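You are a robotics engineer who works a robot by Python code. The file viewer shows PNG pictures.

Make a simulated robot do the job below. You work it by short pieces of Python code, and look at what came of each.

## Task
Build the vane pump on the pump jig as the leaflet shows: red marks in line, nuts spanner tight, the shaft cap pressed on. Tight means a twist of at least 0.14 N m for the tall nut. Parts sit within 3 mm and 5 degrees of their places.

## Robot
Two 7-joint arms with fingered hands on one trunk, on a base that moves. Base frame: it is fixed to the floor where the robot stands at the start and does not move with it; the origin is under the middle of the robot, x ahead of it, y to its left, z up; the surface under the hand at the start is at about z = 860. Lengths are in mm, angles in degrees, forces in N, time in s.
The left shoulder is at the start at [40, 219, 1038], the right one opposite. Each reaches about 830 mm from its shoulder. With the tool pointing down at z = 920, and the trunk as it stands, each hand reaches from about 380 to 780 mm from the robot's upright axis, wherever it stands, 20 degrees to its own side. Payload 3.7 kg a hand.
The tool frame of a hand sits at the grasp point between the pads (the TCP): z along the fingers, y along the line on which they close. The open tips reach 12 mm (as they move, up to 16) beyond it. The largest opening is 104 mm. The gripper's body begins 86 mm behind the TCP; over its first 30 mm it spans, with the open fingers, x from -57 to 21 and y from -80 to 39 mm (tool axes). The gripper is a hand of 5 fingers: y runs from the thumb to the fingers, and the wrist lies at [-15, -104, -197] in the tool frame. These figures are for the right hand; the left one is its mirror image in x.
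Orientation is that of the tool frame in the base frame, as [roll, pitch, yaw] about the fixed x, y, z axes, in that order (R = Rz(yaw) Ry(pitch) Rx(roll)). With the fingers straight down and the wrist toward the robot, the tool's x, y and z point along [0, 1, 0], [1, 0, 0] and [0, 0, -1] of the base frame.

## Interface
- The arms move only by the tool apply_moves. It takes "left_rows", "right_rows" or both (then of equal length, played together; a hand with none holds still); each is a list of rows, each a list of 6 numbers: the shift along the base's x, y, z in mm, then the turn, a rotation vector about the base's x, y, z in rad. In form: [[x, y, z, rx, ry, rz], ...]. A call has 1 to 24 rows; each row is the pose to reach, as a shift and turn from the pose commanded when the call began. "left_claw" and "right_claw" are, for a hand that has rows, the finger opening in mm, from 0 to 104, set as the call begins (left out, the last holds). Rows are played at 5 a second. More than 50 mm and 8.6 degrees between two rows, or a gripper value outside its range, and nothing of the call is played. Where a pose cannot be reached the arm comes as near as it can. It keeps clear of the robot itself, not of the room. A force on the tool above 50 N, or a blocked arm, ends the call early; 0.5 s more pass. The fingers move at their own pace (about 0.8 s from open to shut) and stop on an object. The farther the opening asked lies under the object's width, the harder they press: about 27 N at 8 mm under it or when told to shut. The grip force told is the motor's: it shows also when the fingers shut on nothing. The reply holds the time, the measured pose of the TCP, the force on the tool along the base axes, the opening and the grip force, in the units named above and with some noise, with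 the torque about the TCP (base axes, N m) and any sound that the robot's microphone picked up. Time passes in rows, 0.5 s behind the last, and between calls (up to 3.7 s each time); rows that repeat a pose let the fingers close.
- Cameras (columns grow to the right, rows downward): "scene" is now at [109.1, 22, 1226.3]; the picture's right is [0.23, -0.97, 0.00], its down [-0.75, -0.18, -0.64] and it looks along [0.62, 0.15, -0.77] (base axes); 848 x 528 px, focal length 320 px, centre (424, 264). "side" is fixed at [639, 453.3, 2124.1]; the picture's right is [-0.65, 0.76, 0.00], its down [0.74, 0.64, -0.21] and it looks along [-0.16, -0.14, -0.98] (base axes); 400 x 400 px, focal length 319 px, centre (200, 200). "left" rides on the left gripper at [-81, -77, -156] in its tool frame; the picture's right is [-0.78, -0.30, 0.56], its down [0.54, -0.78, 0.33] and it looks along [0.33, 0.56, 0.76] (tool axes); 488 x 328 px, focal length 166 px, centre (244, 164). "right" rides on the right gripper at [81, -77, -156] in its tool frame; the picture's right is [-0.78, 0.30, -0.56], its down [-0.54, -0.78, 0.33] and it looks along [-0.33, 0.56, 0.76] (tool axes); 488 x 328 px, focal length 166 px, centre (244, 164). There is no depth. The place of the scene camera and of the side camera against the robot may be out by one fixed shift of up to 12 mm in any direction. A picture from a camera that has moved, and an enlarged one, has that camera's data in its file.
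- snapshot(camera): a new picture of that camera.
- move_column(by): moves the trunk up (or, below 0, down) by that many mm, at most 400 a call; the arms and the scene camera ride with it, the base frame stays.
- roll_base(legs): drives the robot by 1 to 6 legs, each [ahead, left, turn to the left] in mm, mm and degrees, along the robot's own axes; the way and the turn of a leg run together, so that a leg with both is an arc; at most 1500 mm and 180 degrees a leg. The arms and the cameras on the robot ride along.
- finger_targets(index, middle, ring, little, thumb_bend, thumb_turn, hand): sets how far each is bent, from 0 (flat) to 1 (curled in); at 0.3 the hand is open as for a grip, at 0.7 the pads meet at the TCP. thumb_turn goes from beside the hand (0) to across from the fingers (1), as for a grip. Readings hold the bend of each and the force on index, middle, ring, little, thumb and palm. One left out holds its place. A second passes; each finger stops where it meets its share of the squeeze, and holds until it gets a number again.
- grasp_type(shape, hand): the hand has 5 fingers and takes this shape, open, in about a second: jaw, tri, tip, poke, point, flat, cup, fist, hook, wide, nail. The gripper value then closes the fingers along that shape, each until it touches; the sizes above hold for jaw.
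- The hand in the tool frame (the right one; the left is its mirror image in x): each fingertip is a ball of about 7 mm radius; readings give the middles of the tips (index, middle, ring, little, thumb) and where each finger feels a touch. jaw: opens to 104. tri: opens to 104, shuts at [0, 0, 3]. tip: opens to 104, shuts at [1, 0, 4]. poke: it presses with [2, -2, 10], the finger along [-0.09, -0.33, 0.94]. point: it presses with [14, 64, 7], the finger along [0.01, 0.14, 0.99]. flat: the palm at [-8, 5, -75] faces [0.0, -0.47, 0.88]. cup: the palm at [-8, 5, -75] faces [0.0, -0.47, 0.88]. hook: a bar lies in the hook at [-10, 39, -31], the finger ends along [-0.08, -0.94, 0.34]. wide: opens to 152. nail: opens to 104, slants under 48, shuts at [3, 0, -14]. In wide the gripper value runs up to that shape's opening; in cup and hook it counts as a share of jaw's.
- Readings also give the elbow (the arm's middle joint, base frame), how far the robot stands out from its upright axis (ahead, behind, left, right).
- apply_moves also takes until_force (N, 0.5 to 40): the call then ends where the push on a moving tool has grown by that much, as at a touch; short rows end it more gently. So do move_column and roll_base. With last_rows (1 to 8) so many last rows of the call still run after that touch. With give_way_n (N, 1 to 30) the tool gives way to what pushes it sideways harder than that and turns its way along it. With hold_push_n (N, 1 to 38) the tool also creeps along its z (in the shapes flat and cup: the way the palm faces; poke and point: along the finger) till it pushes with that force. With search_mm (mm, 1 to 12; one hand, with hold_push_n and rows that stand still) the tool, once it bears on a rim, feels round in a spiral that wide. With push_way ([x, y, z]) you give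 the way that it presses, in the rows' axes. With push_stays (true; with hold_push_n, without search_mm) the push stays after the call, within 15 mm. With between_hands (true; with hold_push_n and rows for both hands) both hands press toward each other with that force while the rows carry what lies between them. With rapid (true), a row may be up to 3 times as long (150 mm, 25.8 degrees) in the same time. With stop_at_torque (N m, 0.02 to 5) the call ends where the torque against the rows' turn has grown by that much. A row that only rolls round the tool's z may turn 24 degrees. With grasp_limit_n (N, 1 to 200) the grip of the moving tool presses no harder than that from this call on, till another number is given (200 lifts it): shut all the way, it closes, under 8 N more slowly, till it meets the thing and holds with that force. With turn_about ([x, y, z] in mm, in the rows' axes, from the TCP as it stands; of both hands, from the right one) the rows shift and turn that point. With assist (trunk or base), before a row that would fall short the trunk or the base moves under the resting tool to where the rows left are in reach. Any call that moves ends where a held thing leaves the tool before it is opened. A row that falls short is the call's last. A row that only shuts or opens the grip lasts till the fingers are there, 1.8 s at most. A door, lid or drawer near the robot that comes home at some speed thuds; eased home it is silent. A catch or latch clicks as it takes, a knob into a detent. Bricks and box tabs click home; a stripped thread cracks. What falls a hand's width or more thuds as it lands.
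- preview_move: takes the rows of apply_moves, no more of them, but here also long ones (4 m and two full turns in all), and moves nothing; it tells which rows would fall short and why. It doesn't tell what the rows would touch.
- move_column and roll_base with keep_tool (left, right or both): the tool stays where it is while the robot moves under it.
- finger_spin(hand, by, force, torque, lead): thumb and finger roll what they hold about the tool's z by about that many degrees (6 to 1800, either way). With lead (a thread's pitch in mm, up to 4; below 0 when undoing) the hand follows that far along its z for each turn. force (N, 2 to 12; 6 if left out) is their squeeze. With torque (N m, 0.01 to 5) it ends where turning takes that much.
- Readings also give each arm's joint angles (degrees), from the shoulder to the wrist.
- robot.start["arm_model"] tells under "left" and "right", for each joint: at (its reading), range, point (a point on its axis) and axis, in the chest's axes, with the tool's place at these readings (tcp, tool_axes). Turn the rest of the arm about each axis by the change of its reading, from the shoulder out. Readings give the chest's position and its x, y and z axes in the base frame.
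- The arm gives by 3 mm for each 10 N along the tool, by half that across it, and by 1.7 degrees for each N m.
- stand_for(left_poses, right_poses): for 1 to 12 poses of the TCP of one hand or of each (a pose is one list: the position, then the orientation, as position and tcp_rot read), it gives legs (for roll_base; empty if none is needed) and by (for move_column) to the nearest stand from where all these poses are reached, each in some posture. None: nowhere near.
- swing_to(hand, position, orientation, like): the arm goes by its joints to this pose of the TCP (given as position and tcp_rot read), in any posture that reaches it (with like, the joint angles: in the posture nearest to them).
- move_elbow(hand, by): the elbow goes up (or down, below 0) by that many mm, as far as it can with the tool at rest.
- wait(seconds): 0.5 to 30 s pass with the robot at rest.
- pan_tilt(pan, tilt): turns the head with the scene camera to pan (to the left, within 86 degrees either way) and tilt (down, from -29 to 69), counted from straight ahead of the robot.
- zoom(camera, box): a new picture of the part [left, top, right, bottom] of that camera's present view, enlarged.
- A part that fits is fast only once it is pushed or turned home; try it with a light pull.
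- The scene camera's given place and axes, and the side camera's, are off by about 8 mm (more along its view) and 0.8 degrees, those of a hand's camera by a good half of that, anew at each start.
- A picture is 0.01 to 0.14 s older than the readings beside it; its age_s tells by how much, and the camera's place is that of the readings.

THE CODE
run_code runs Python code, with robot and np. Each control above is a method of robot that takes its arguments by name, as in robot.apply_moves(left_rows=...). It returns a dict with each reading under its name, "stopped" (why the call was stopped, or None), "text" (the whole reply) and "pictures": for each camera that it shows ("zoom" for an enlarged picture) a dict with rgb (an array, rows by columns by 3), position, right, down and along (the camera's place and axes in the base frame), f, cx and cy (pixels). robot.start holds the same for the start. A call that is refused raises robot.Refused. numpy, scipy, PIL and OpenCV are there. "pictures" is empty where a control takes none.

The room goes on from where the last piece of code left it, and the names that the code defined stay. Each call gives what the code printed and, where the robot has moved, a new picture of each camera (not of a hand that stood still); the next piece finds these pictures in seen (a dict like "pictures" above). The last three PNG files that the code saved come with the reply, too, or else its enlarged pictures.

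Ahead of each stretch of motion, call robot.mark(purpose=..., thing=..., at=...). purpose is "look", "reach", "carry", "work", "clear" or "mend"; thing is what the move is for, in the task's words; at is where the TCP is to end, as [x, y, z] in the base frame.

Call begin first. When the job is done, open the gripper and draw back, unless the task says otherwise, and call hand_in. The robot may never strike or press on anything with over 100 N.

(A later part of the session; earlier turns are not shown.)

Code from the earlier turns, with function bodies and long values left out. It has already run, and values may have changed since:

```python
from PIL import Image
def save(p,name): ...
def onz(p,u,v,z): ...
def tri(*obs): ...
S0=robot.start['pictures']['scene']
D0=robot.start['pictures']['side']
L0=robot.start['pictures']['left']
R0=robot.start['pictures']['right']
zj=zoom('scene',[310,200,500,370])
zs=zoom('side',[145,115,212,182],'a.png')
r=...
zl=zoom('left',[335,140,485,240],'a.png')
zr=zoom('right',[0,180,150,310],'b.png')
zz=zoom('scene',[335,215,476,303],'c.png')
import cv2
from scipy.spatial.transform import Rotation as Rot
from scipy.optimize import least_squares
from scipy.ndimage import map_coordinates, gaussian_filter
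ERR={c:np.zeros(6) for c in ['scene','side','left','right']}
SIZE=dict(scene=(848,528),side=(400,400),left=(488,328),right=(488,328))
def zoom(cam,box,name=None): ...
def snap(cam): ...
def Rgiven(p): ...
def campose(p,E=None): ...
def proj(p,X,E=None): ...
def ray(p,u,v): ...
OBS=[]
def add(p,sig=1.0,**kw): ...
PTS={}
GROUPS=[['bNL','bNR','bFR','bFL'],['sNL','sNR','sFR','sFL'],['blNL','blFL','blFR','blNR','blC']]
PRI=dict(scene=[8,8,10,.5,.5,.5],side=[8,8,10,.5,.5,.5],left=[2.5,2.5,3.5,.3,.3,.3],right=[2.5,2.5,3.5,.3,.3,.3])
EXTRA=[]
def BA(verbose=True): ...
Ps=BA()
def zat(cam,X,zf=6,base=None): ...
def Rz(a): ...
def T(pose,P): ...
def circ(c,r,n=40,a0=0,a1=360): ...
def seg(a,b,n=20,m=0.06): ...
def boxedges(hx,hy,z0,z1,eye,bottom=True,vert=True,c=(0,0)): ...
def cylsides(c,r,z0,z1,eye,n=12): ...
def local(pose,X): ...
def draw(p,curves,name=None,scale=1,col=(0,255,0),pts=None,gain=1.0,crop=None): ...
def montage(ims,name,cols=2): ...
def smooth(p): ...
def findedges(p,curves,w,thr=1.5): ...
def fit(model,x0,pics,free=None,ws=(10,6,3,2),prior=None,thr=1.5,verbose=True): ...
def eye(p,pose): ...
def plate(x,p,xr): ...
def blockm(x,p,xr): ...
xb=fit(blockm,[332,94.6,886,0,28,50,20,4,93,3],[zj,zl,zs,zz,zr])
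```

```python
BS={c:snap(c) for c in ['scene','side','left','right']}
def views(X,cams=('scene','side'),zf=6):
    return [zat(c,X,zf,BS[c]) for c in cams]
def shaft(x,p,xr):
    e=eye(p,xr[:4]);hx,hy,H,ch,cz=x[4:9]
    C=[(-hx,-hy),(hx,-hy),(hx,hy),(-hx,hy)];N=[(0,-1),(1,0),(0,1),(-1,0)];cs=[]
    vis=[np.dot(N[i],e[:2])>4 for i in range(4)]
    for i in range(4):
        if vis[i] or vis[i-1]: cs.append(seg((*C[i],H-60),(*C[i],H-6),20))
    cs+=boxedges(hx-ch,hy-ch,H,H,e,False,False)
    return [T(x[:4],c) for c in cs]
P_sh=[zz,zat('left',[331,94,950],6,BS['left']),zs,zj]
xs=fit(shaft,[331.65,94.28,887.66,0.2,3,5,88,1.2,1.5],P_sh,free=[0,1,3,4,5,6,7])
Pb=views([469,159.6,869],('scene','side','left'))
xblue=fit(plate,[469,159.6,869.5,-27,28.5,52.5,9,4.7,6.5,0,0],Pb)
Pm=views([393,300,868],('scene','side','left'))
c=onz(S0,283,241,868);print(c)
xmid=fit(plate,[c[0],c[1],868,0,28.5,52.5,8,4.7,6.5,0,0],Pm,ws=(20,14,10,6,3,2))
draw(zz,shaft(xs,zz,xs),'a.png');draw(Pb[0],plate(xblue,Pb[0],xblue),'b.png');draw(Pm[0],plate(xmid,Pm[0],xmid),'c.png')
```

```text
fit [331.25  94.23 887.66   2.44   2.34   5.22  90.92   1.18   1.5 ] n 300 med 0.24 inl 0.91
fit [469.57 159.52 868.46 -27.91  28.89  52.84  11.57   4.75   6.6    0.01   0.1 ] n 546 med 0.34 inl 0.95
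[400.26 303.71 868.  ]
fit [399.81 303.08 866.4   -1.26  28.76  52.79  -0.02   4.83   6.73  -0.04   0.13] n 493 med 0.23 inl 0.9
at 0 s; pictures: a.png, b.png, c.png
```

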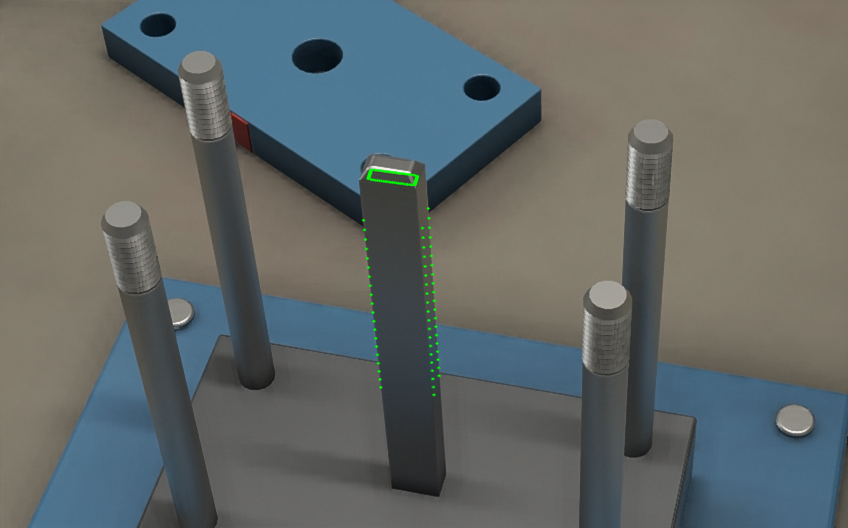

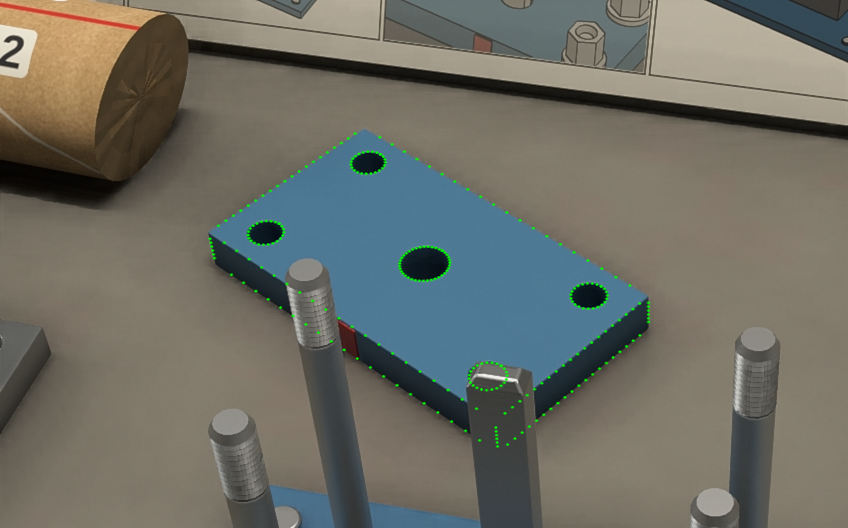

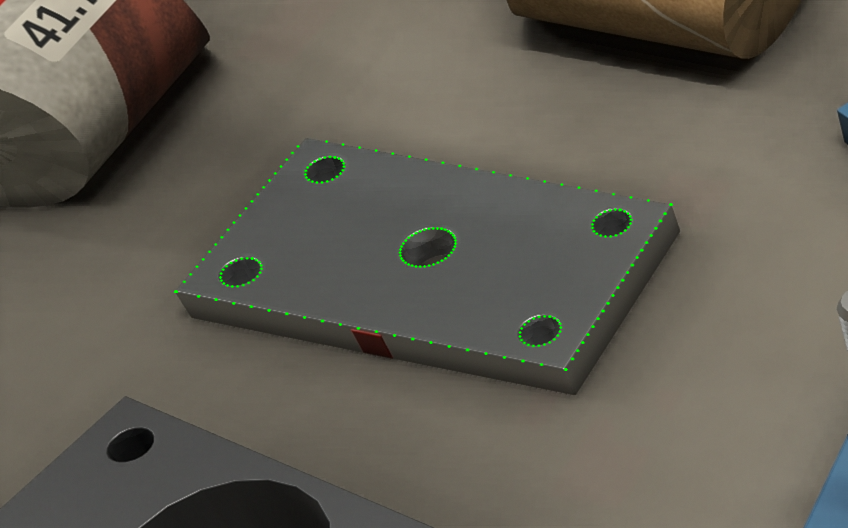

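```python
xmid[6]=9.5;xmid=fit(plate,xmid,Pm,ws=(6,3,2))
c=onz(S0,612,271,875);print(c)
Pbr=views(c,('scene','side','right'))
xbr=fit(plate,[c[0],c[1],875,0,28.7,52.7,5,4.75,6.6,0,0],Pbr,free=[0,1,2,3],ws=(20,14,10,6,3,2))
xbr=fit(plate,xbr,Pbr,ws=(5,3,2))
c=onz(S0,249,296,885);print(c)
Ps1=views(c,('scene','left'))
montage([draw(p,plate(xbr,p,xbr)) for p in Pbr],'a.png')
montage(Ps1,'b.png')
c2=onz(S0,121,150,877);print(c2)
Ps2=views(c2)
montage(Ps2,'c.png')
```

```text
fit [399.79 303.06 866.4   -1.29  28.75  52.64   9.84   4.85   6.72  -0.02   0.16] n 496 med 0.32 inl 0.9
[ 440.31 -168.41  875.  ]
fit [ 436.35 -167.46  876.79   -0.85   28.7    52.7     5.      4.75    6.6     0.      0.  ] n 529 med 0.46 inl 0.83
fit [ 436.35 -167.51  876.75   -0.86   28.7    52.72    5.78    4.91    6.86    0.03    0.16] n 566 med 0.35 inl 0.84
[289.91 283.71 885.  ]
[552.54 735.21 877.  ]
at 0 s; pictures: a.png, b.png, c.png
```

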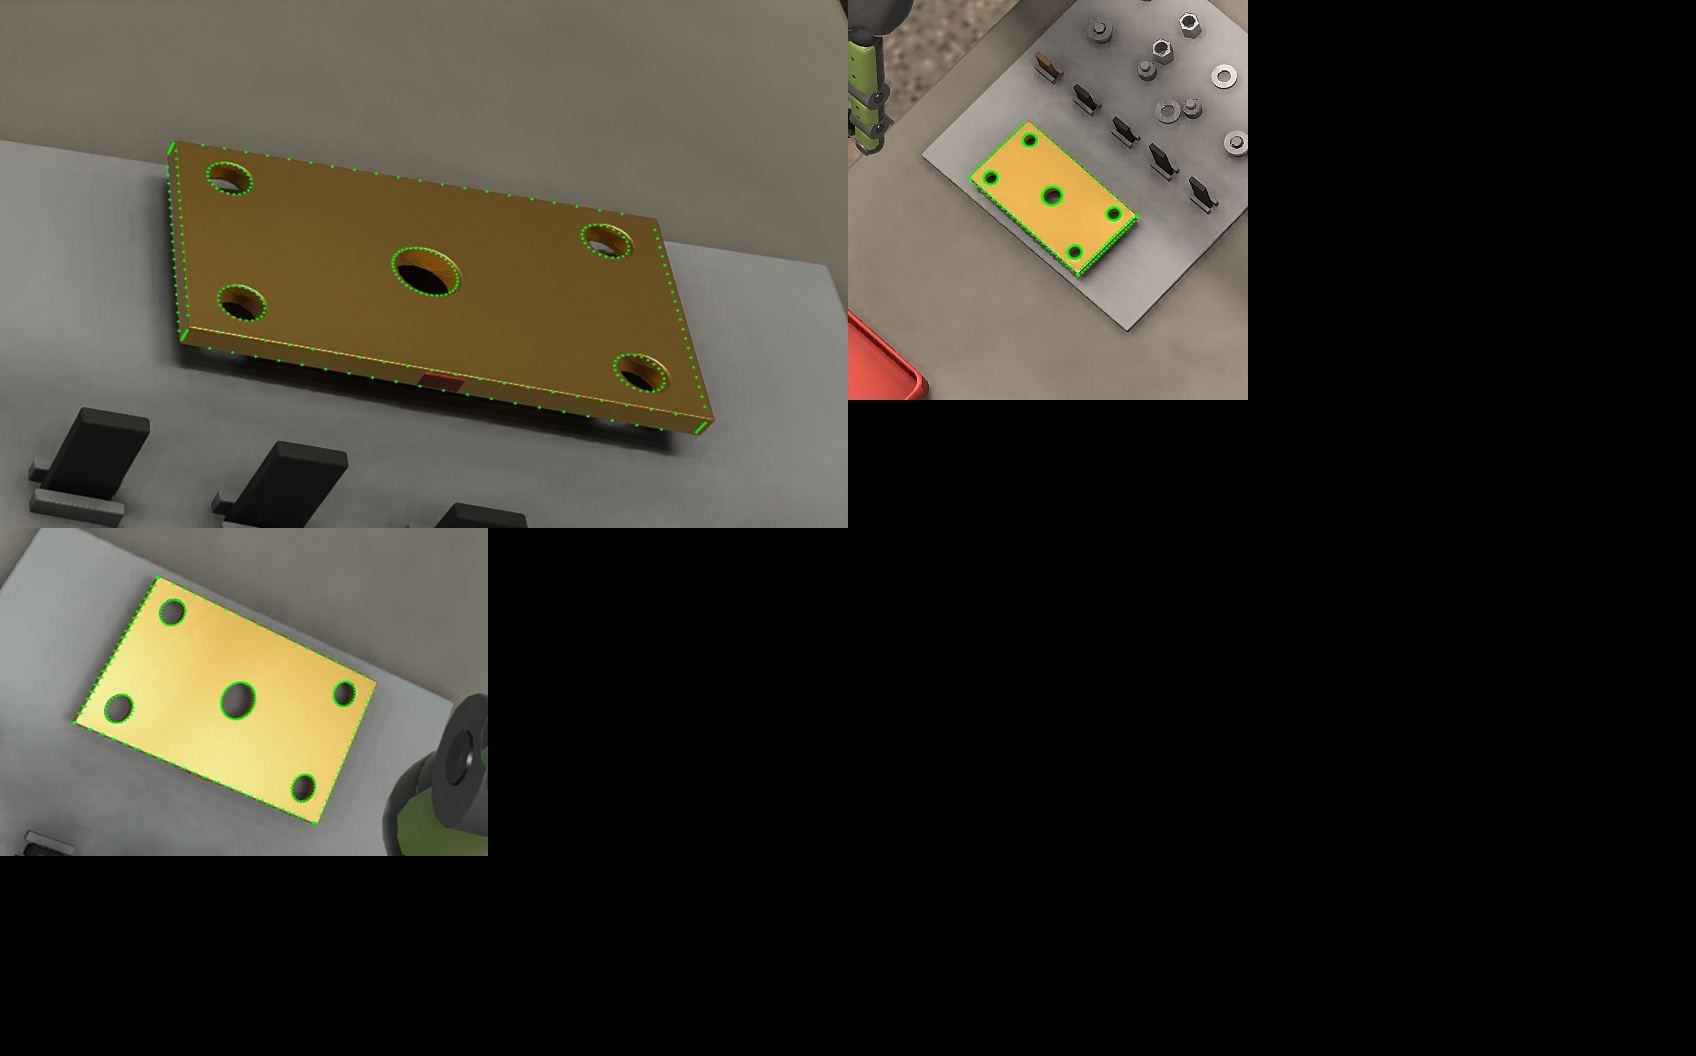

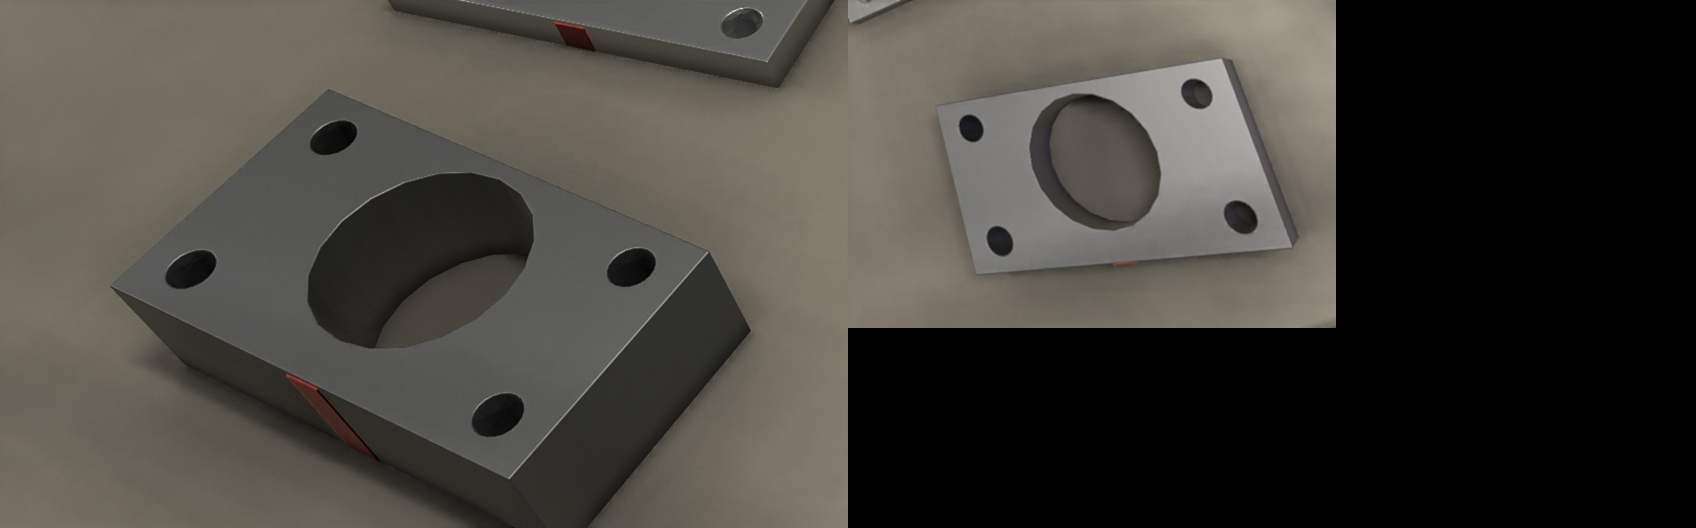

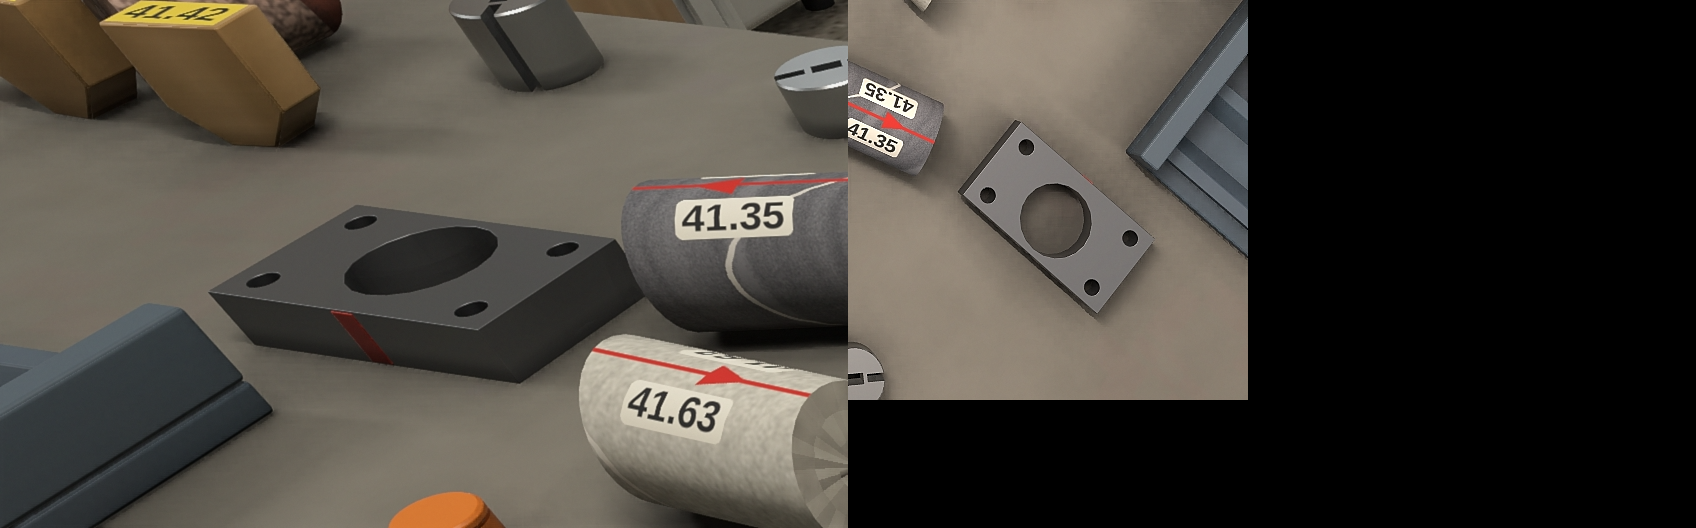

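```python
def circ_obs(p,X,r,uv=None,ws=(5,3,2),minin=0.6):
    "refine image centre of a horizontal circle"
    X=np.array(X,float)
    if uv is not None: X=onz(p,uv[0],uv[1],X[2])
    m=lambda x,p,xr:[circ(x[:3],x[3],48)]
    u=proj(p,X);H,W=p['rgb'].shape[:2]
    if not(5<u[0]<W-5 and 5<u[1]<H-5): return None
    try: x=fit(m,[*X,r],[p],free=[0,1,3],ws=ws,prior=[5,5,1,0.15],verbose=False)
    except Exception as e: return None
    Q,N,ok=findedges(p,m(x,p,x),2);d=np.abs(((proj(p,m(x,p,x)[0])-Q)*N).sum(1))
    q=(ok&(d<0.8)).mean()
    return proj(p,x[:3]) if q>=minin else None
HOLES=dict(NL=(-19,41,0),NR=(-19,-41,0),FL=(19,41,0),FR=(19,-41,0))
def addplate(pre,x,pics,sig=0.5,ws=(5,3,2)):
    for p in pics:
        got=[]
        for k,h in HOLES.items():
            uv=circ_obs(p,T(x[:4],[h])[0],4.8,ws=ws)
            if uv is not None: OBS.append((p,pre+k,uv[0],uv[1],sig));got.append(k)
        print(pre,p['cam'],got)
    g=[pre+k for k in HOLES]
    if g not in GROUPS: GROUPS.append(g)
def addjig(pics,sig=0.5,ws=(5,3,2),which='sb'):
    for p in pics:
        got=[]
        for n in ['sNL','sNR','sFL','sFR','bNL','bNR','bFL','bFR']:
            if n[0] not in which: continue
            uv=circ_obs(p,PTS[n],2.96 if n[0]=='s' else 4.0,ws=ws,minin=0.7)
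            if uv is not None: OBS.append((p,n,uv[0],uv[1],sig));got.append(n)
        print(p['cam'],got)
OBS.clear();GROUPS.pop();[PTS.pop(k) for k in list(PTS) if k.startswith('bl')]
zr2=zat('right',[331,60,930],4,BS['right'])
addjig([zj,zz,zs,zl,zr2,P_sh[1]])
addplate('u',xblue,Pb);addplate('m',xmid,Pm);addplate('r',xbr,Pbr)
for k,a,b in [('tNL',(190,269),(152,241)),('tNR',(497,414),(393,217)),('tFL',(333,137),(123,128)),('tFR',(631,267),(349,94))]:
    PTS[k],e=tri((Ps1[0],*a),(Ps1[1],*b));print(k,PTS[k],e)
    for p,uv in zip(Ps1,(a,b)):
        uv=circ_obs(p,PTS[k],4.8,uv); 
        if uv is not None: OBS.append((p,k,*uv,0.5))
for k,a,b in [('vNL',(263,280),(282,238)),('vNR',(471,309),(178,147)),('vFL',(360,222),(244,287)),('vFR',(562,249),(140,195))]:
    PTS[k],e=tri((Ps2[0],*a),(Ps2[1],*b));print(k,PTS[k],e)
    for p,uv in zip(Ps2,(a,b)):
        uv=circ_obs(p,PTS[k],4.8,uv); 
        if uv is not None: OBS.append((p,k,*uv,0.5))
GROUPS+= [['t'+k for k in HOLES],['v'+k for k in HOLES]]
Ps=BA()
for n in sorted(PTS): print(n,PTS[n],Ps.get(n))
```

```text
scene ['sNL', 'sNR', 'sFL', 'sFR', 'bNL', 'bNR', 'bFR']
scene ['sNL', 'sNR', 'sFL', 'sFR', 'bFR']
side ['sNL', 'sNR', 'sFL', 'sFR', 'bFL', 'bFR']
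left ['sNL', 'sNR', 'sFL', 'sFR', 'bNL', 'bNR', 'bFL', 'bFR']
right ['sFR', 'bNR', 'bFR']
left ['sNL', 'sFL']
u scene ['NL', 'FL', 'FR']
u side ['NL', 'NR', 'FL', 'FR']
u left ['NL', 'NR', 'FL', 'FR']
m scene ['NL', 'NR', 'FL', 'FR']
m side ['NL', 'NR', 'FL', 'FR']
m left ['NL', 'NR', 'FL', 'FR']
r scene ['FL', 'FR']
r side ['NL', 'NR', 'FL', 'FR']
r right ['NL', 'NR', 'FL', 'FR']
tNL [277.36 327.28 887.67] [0.7, 0.7]
tNR [260.22 247.01 888.26] [0.7, 0.7]
tFL [314.67 319.33 887.48] [0.7, 0.7]
tFR [297.34 238.99 887.99] [0.5, 0.5]
vNL [537.16 788.2  873.16] [0.7, 0.7]
vNR [536.88 705.54 873.63] [0.5, 0.5]
vFL [575.34 788.21 872.97] [0.8, 0.8]
vFR [574.97 705.58 873.41] [0.6, 0.6]
cost 9.446881054146285 n 212
scene [ 3.32  3.46 14.83  1.21  0.23  0.78] +- [2.08 3.1  2.79 0.11 0.14 0.15]
side [ 4.8   1.93 11.21  0.    0.46 -0.29] +- [3.55 4.53 8.7  0.17 0.14 0.19]
left [-0.62  1.69 -5.16 -0.23 -0.28  0.2 ] +- [1.92 2.09 2.75 0.15 0.13 0.16]
right [ 1.27 -1.37  3.17  0.03  0.08  0.1 ] +- [2.2  1.92 2.84 0.16 0.16 0.18]
bFL [380.03 167.87 869.15] [2.54 2.16 5.42]
bFR [380.15  22.04 869.16] [2.52 2.12 5.42]
bNL [284.09 167.82 869.15] [2.42 2.16 5.42]
bNR [284.26  21.93 869.15] [2.42 2.14 5.42]
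mFL [420.43 343.62 869.28] [2.81 3.22 5.42]
mFR [418.31 261.75 869.29] [2.72 2.63 5.42]
mNL [382.48 344.63 869.29] [2.67 3.22 5.42]
mNR [380.39 262.73 869.29] [2.58 2.63 5.42]
rFL [ 455.74 -124.72  878.32] [2.87 2.93 5.36]
rFR [ 454.32 -206.68  878.32] [2.93 3.55 5.36]
rNL [ 417.8  -124.07  878.32] [2.7  2.91 5.36]
rNR [ 416.37 -206.    878.32] [2.77 3.54 5.36]
sFL [351.16 135.88 980.03] [2.35 2.   4.45]
sFR [351.16  53.96 980.05] [2.34 2.   4.45]
sNL [313.18 135.85 980.04] [2.31 2.   4.45]
sNR [313.24  53.93 980.04] [2.31 2.   4.45]
tFL [315.22 319.68 889.4 ] [2.52 3.   5.23]
tFR [298.09 239.57 889.41] [2.44 2.46 5.23]
tNL [278.1  327.66 889.4 ] [2.53 3.07 5.23]
tNR [260.98 247.55 889.41] [2.48 2.52 5.23]
uFL [505.8  187.41 871.23] [3.13 2.28 5.41]
uFR [467.22 115.18 871.24] [2.87 2.06 5.41]
uNL [472.32 205.33 871.24] [2.93 2.34 5.41]
uNR [433.71 133.09 871.24] [2.71 2.07 5.41]
vFL [575.58 785.17 879.06] [4.34 7.3  5.42]
vFR [575.21 703.24 879.06] [4.18 6.49 5.42]
vNL [537.59 785.36 879.06] [4.11 7.29 5.42]
vNR [537.25 703.44 879.07] [3.94 6.48 5.41]
at 0 s; pictures: 052_zoom.png
```

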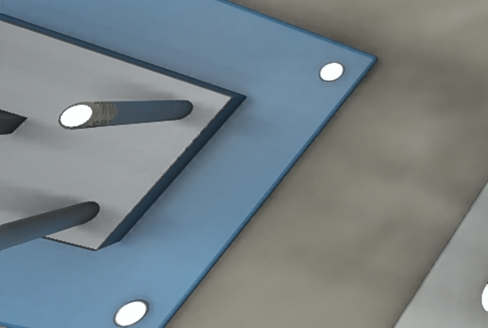

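```python
def pose_from(pre):
    P=np.array([PTS[pre+k] for k in HOLES]);c=P.mean(0)
    d=(PTS[pre+'NL']+PTS[pre+'FL']-PTS[pre+'NR']-PTS[pre+'FR'])
    return [*c,np.degrees(np.arctan2(-d[0],d[1]))]
xb[:4]=pose_from('s');xb[2]=889
xb=fit(blockm,xb,[zj,zl,zs,zz,zr],ws=(5,3,2))
xst1=fit(plate,[*pose_from('t'),28.7,52.7,30,4.8,21.5,2,0],Ps1)
xst2=fit(plate,[*pose_from('v'),28.7,52.7,20,4.8,21.5,2,0],Ps2)
xbr[:4]=pose_from('r');xbr=fit(plate,xbr,Pbr,ws=(4,3,2))
xmid[:4]=pose_from('m');xblue[:4]=pose_from('u')
cT=onz(S0,134,104,889);cS=onz(S0,188,117,879);cC=onz(S0,124,191,872);cSp=onz(S0,35,263,863);print(cT,cS,cC,cSp)
PT=views(cT);PS=views(cS);PC=views(cC,('scene','side','left'));PSp=views(cSp,('scene','side','left'))
montage([PT[0],PT[1],PS[0],PS[1]],'a.png');montage(PC,'b.png');montage(PSp,'c.png')
```

```text
fit [332.18  94.9  889.53   0.02  28.5   52.59  22.46   3.81  90.5    2.98] n 1304 med 0.14 inl 0.97
fit [288.11 283.6  889.4  -12.06  28.82  52.85  29.66   4.72  21.94   2.97  -0.06] n 438 med 0.18 inl 0.98
fit [556.4  744.28 879.06  -0.28  28.75  52.9   19.62   4.59  21.81   3.05   0.06] n 476 med 0.19 inl 0.95
fit [ 436.06 -165.41  878.3    -0.98   28.63   52.75    5.77    4.92    6.83   -0.      0.04] n 671 med 0.19 inl 0.95
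[724.81 860.4  889.  ] [711.14 709.16 879.  ] [452.53 638.4  872.  ] [288.6  641.35 863.  ]
at 0 s; pictures: a.png, b.png, c.png
```

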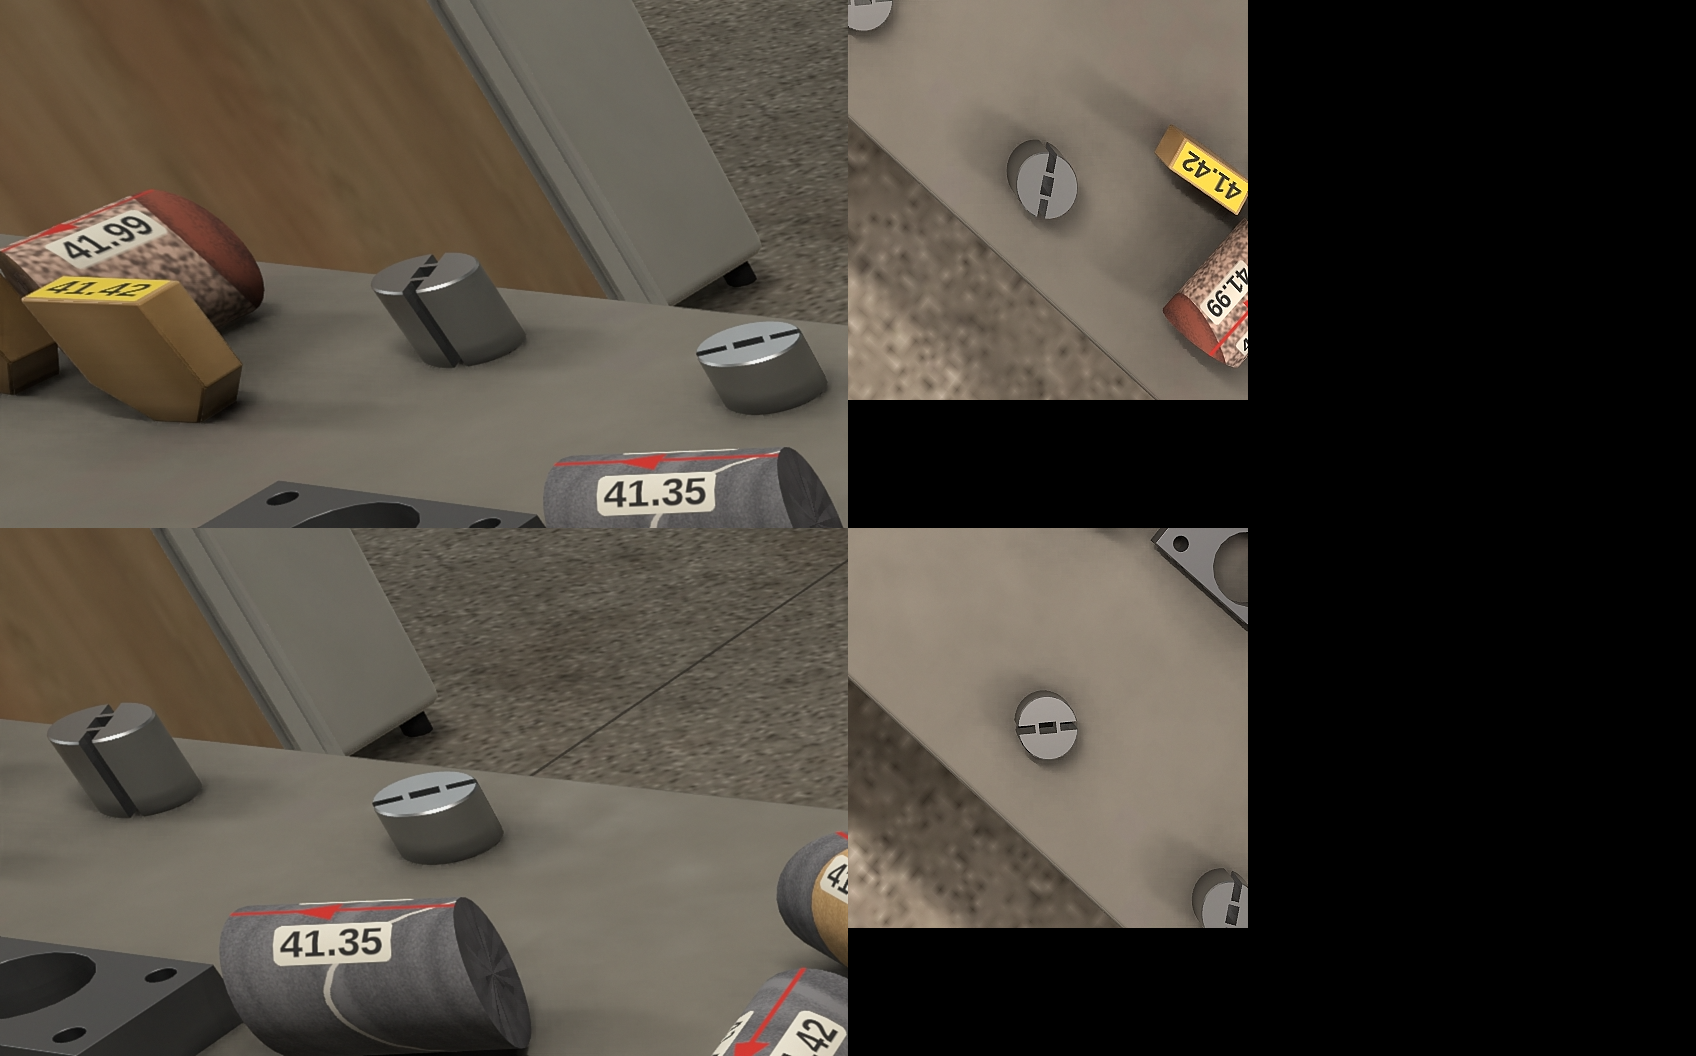

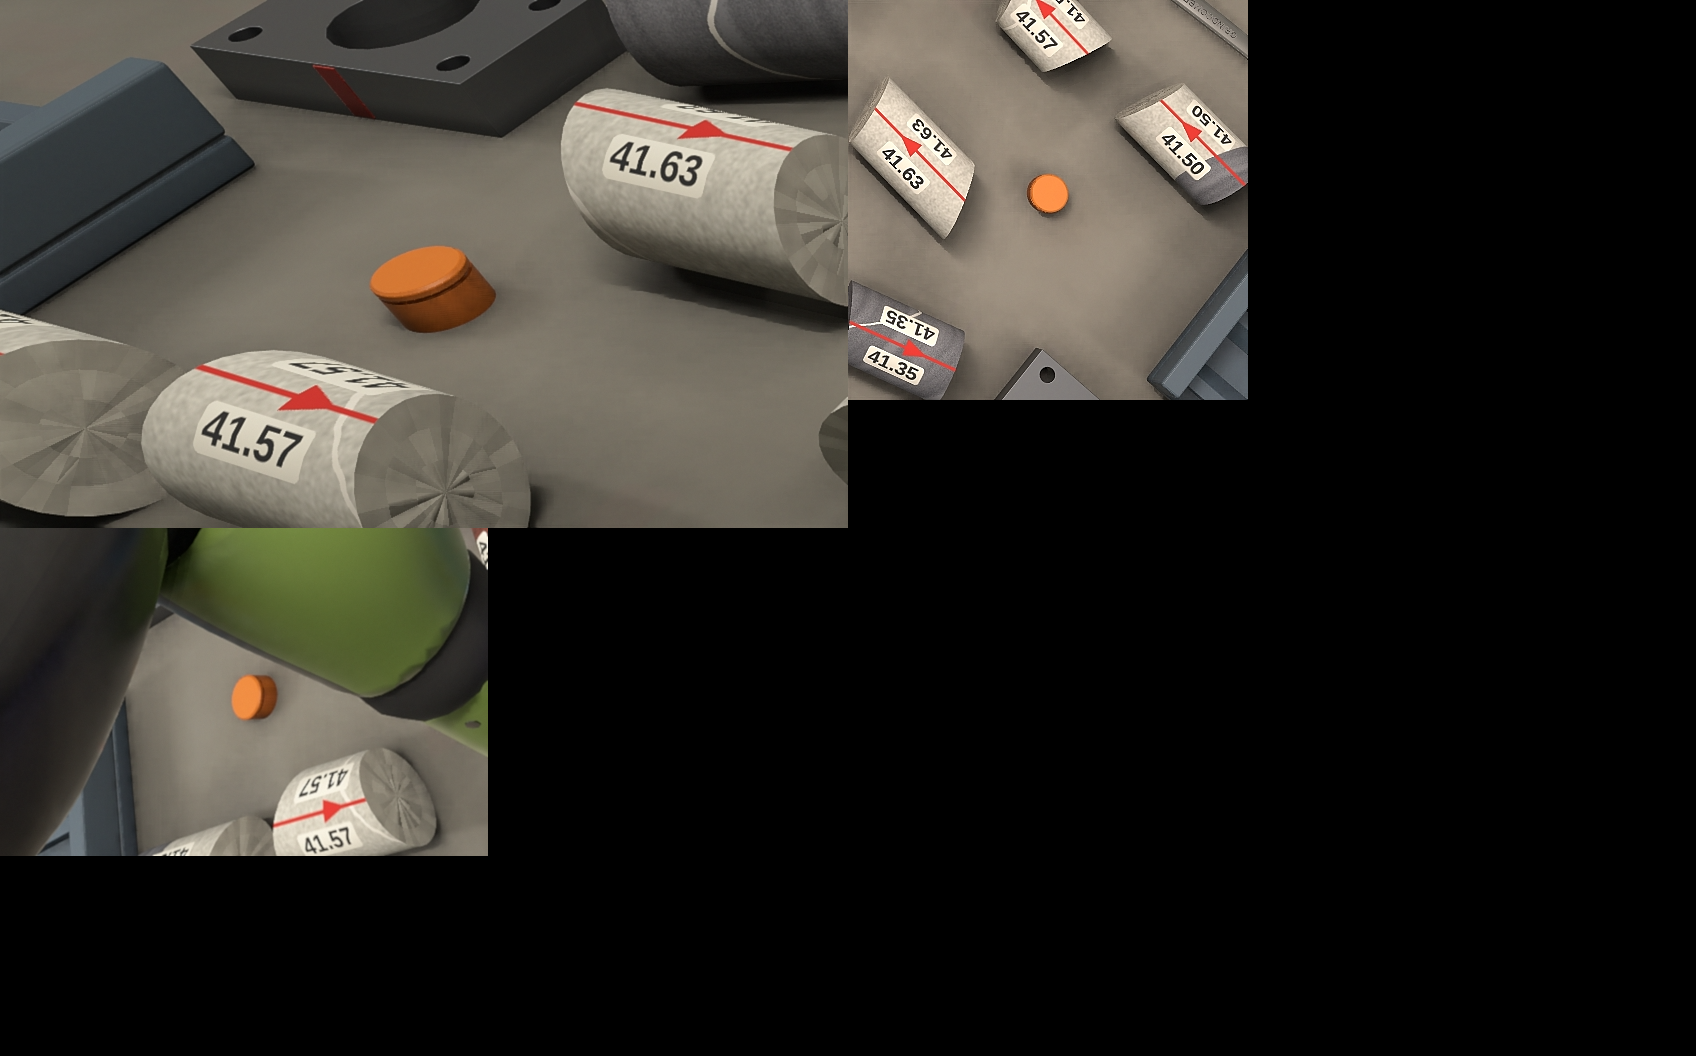

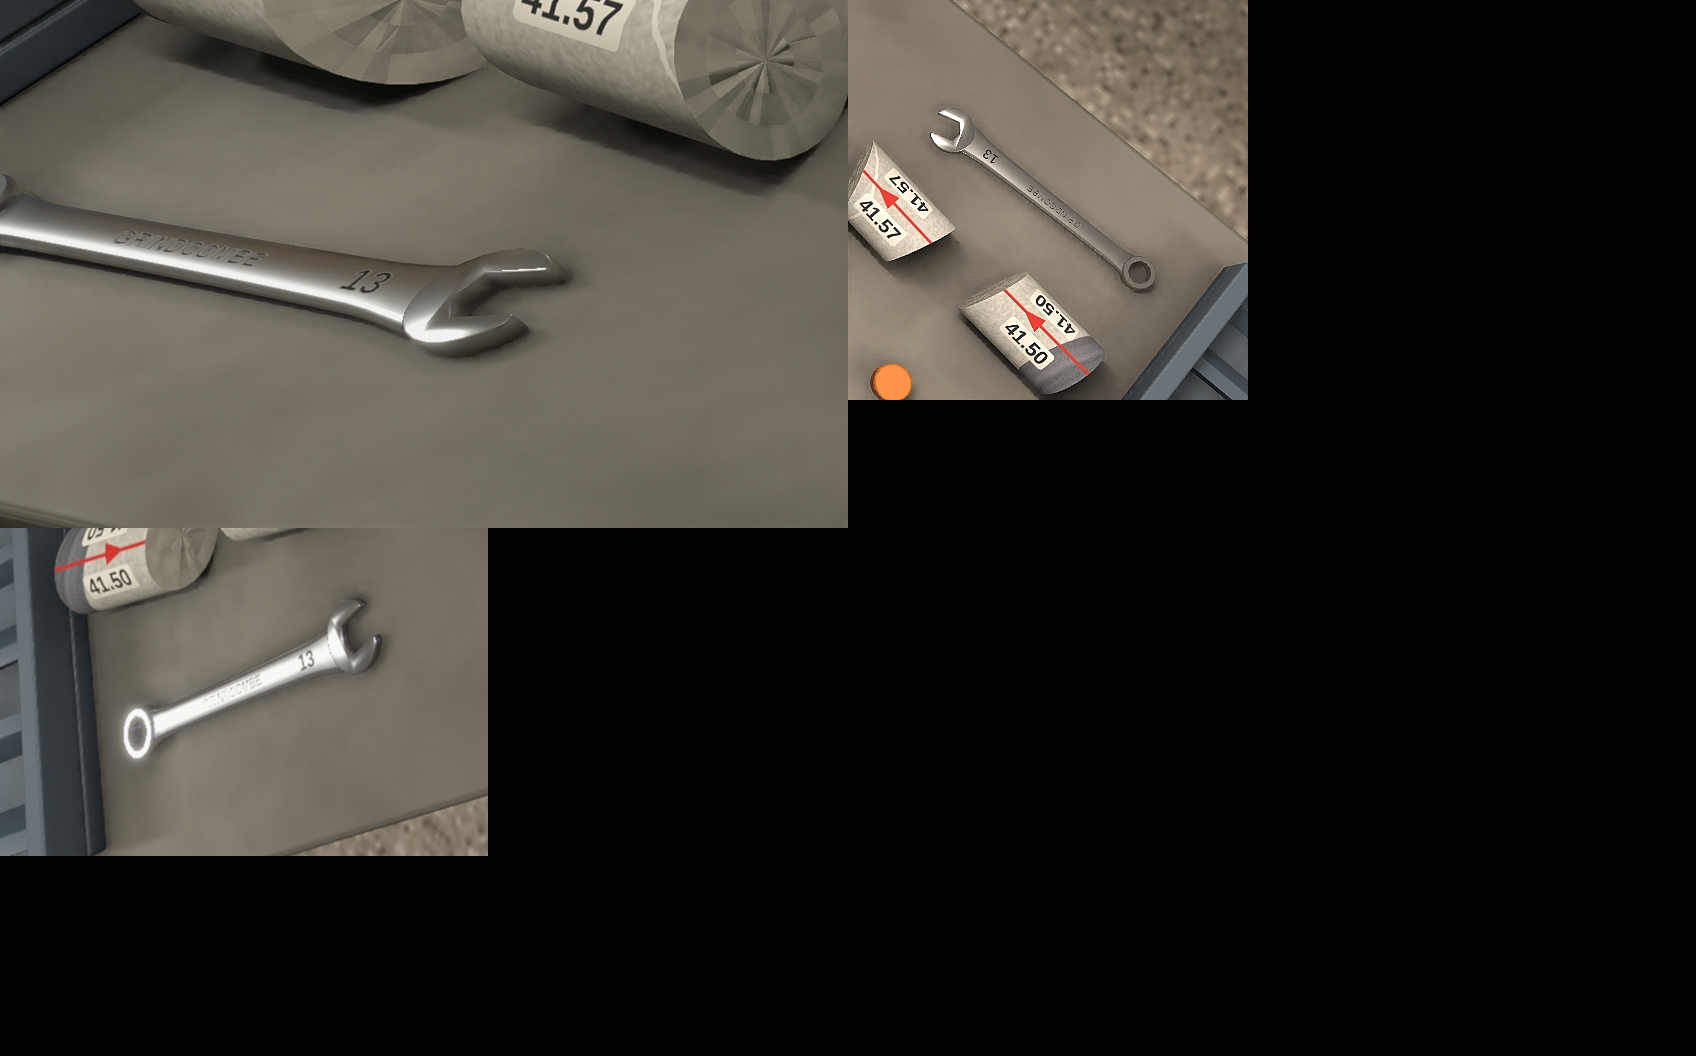

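```python
def cyl(x,p,xr,sides=True):
    e=eye(p,[*xr[:3],0]);r,h=x[3:5];a=np.degrees(np.arctan2(e[1],e[0]))
    cs=[circ((0,0,0),r,60),circ((0,0,-h),r,24,a-75,a+75)]
    if sides and np.hypot(*e[:2])>60: cs+=cylsides((0,0),xr[3]*0+r,-h,0,e,8)
    return [c+np.array(x[:3]) for c in cs]
def rotor(x,p,xr):
    # x,y,z,yaw,r,h,holehx,holehy,slot_hw,slot_in
    r,h,hx,hy,sw,si=x[4:10];e=eye(p,xr[:4]);a=np.degrees(np.arctan2(e[1],e[0]))
    cs=[circ((0,0,0),r,30,-78,78),circ((0,0,0),r,30,102,258),circ((0,0,-h),r,20,a-70,a+70)]
    cs+=[seg((s*hx,-hy,0),(s*hx,hy,0),8,.15) for s in(-1,1)]+[seg((-hx,s*hy,0),(hx,s*hy,0),5,.2) for s in(-1,1)]
    for t in(-1,1):
        cs+=[seg((s*sw,t*si,0),(s*sw,t*(r-1),0),8,.15) for s in(-1,1)]+[seg((-sw,t*si,0),(sw,t*si,0),4,.25)]
    return [T(x[:4],c) for c in cs]
a=onz(PT[1],203,148,889);b=onz(PT[1],193,217,889);print(a,b);d=b-a
xrT=fit(rotor,[*tri((PT[0],423,272),(PT[1],199,185))[0],np.degrees(np.arctan2(-d[0],d[1])),18,29.5,3,5.5,2,7.5],PT,ws=(4,3,2,2))
a=onz(PS[1],169,202,879);b=onz(PS[1],229,198,879);d=b-a
xrS=fit(rotor,[*tri((PS[0],424,264),(PS[1],199,200))[0],np.degrees(np.arctan2(-d[0],d[1])),18,19.5,3,5.5,2,7.5],PS,ws=(4,3,2,2))
xcap=fit(cyl,[*tri((PC[0],419,272),(PC[1],201,193))[0],11.5,14],PC,ws=(4,3,2))
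montage([draw(PT[1],rotor(xrT,PT[1],xrT),scale=5,crop=(150,130,250,230)),draw(PS[1],rotor(xrS,PS[1],xrS),scale=5,crop=(150,150,250,250)),draw(PT[0],rotor(xrT,PT[0],xrT),scale=3,crop=(365,230,535,380)),draw(PC[0],cyl(xcap,PC[0],xcap),scale=3,crop=(350,200,520,360))],'a.png')
Ptr=[zat('scene',[345,-120,870],6,BS['scene']),zat('scene',[345,-210,870],6,BS['scene']),zat('scene',[290,-120,870],6,BS['scene']),zat('scene',[290,-210,870],6,BS['scene'])]
Ptr2=[zat('side',[330,-165,870],6,BS['side']),zat('right',[350,-165,870],6,BS['right']),zat('right',[300,-165,870],6,BS['right'])]
montage(Ptr,'b.png')
montage([cv2.resize(p['rgb'],None,fx=2,fy=2,interpolation=cv2.INTER_CUBIC) for p in Ptr2[:2]],'c.png')
```

```text
[701.33 844.1  889.  ] [734.61 862.97 889.  ]
fit [719.16 855.29 888.75 -63.24  17.69  29.7    3.21   5.21   2.33   7.55] n 261 med 0.11 inl 0.98
fit [711.21 709.1  878.81  45.74  17.72  19.7    3.15   5.17   2.3    7.6 ] n 235 med 0.11 inl 0.99
fit [448.68 636.4  872.42  11.88  12.92] n 233 med 0.14 inl 0.99
at 0 s; pictures: a.png, b.png, c.png
```

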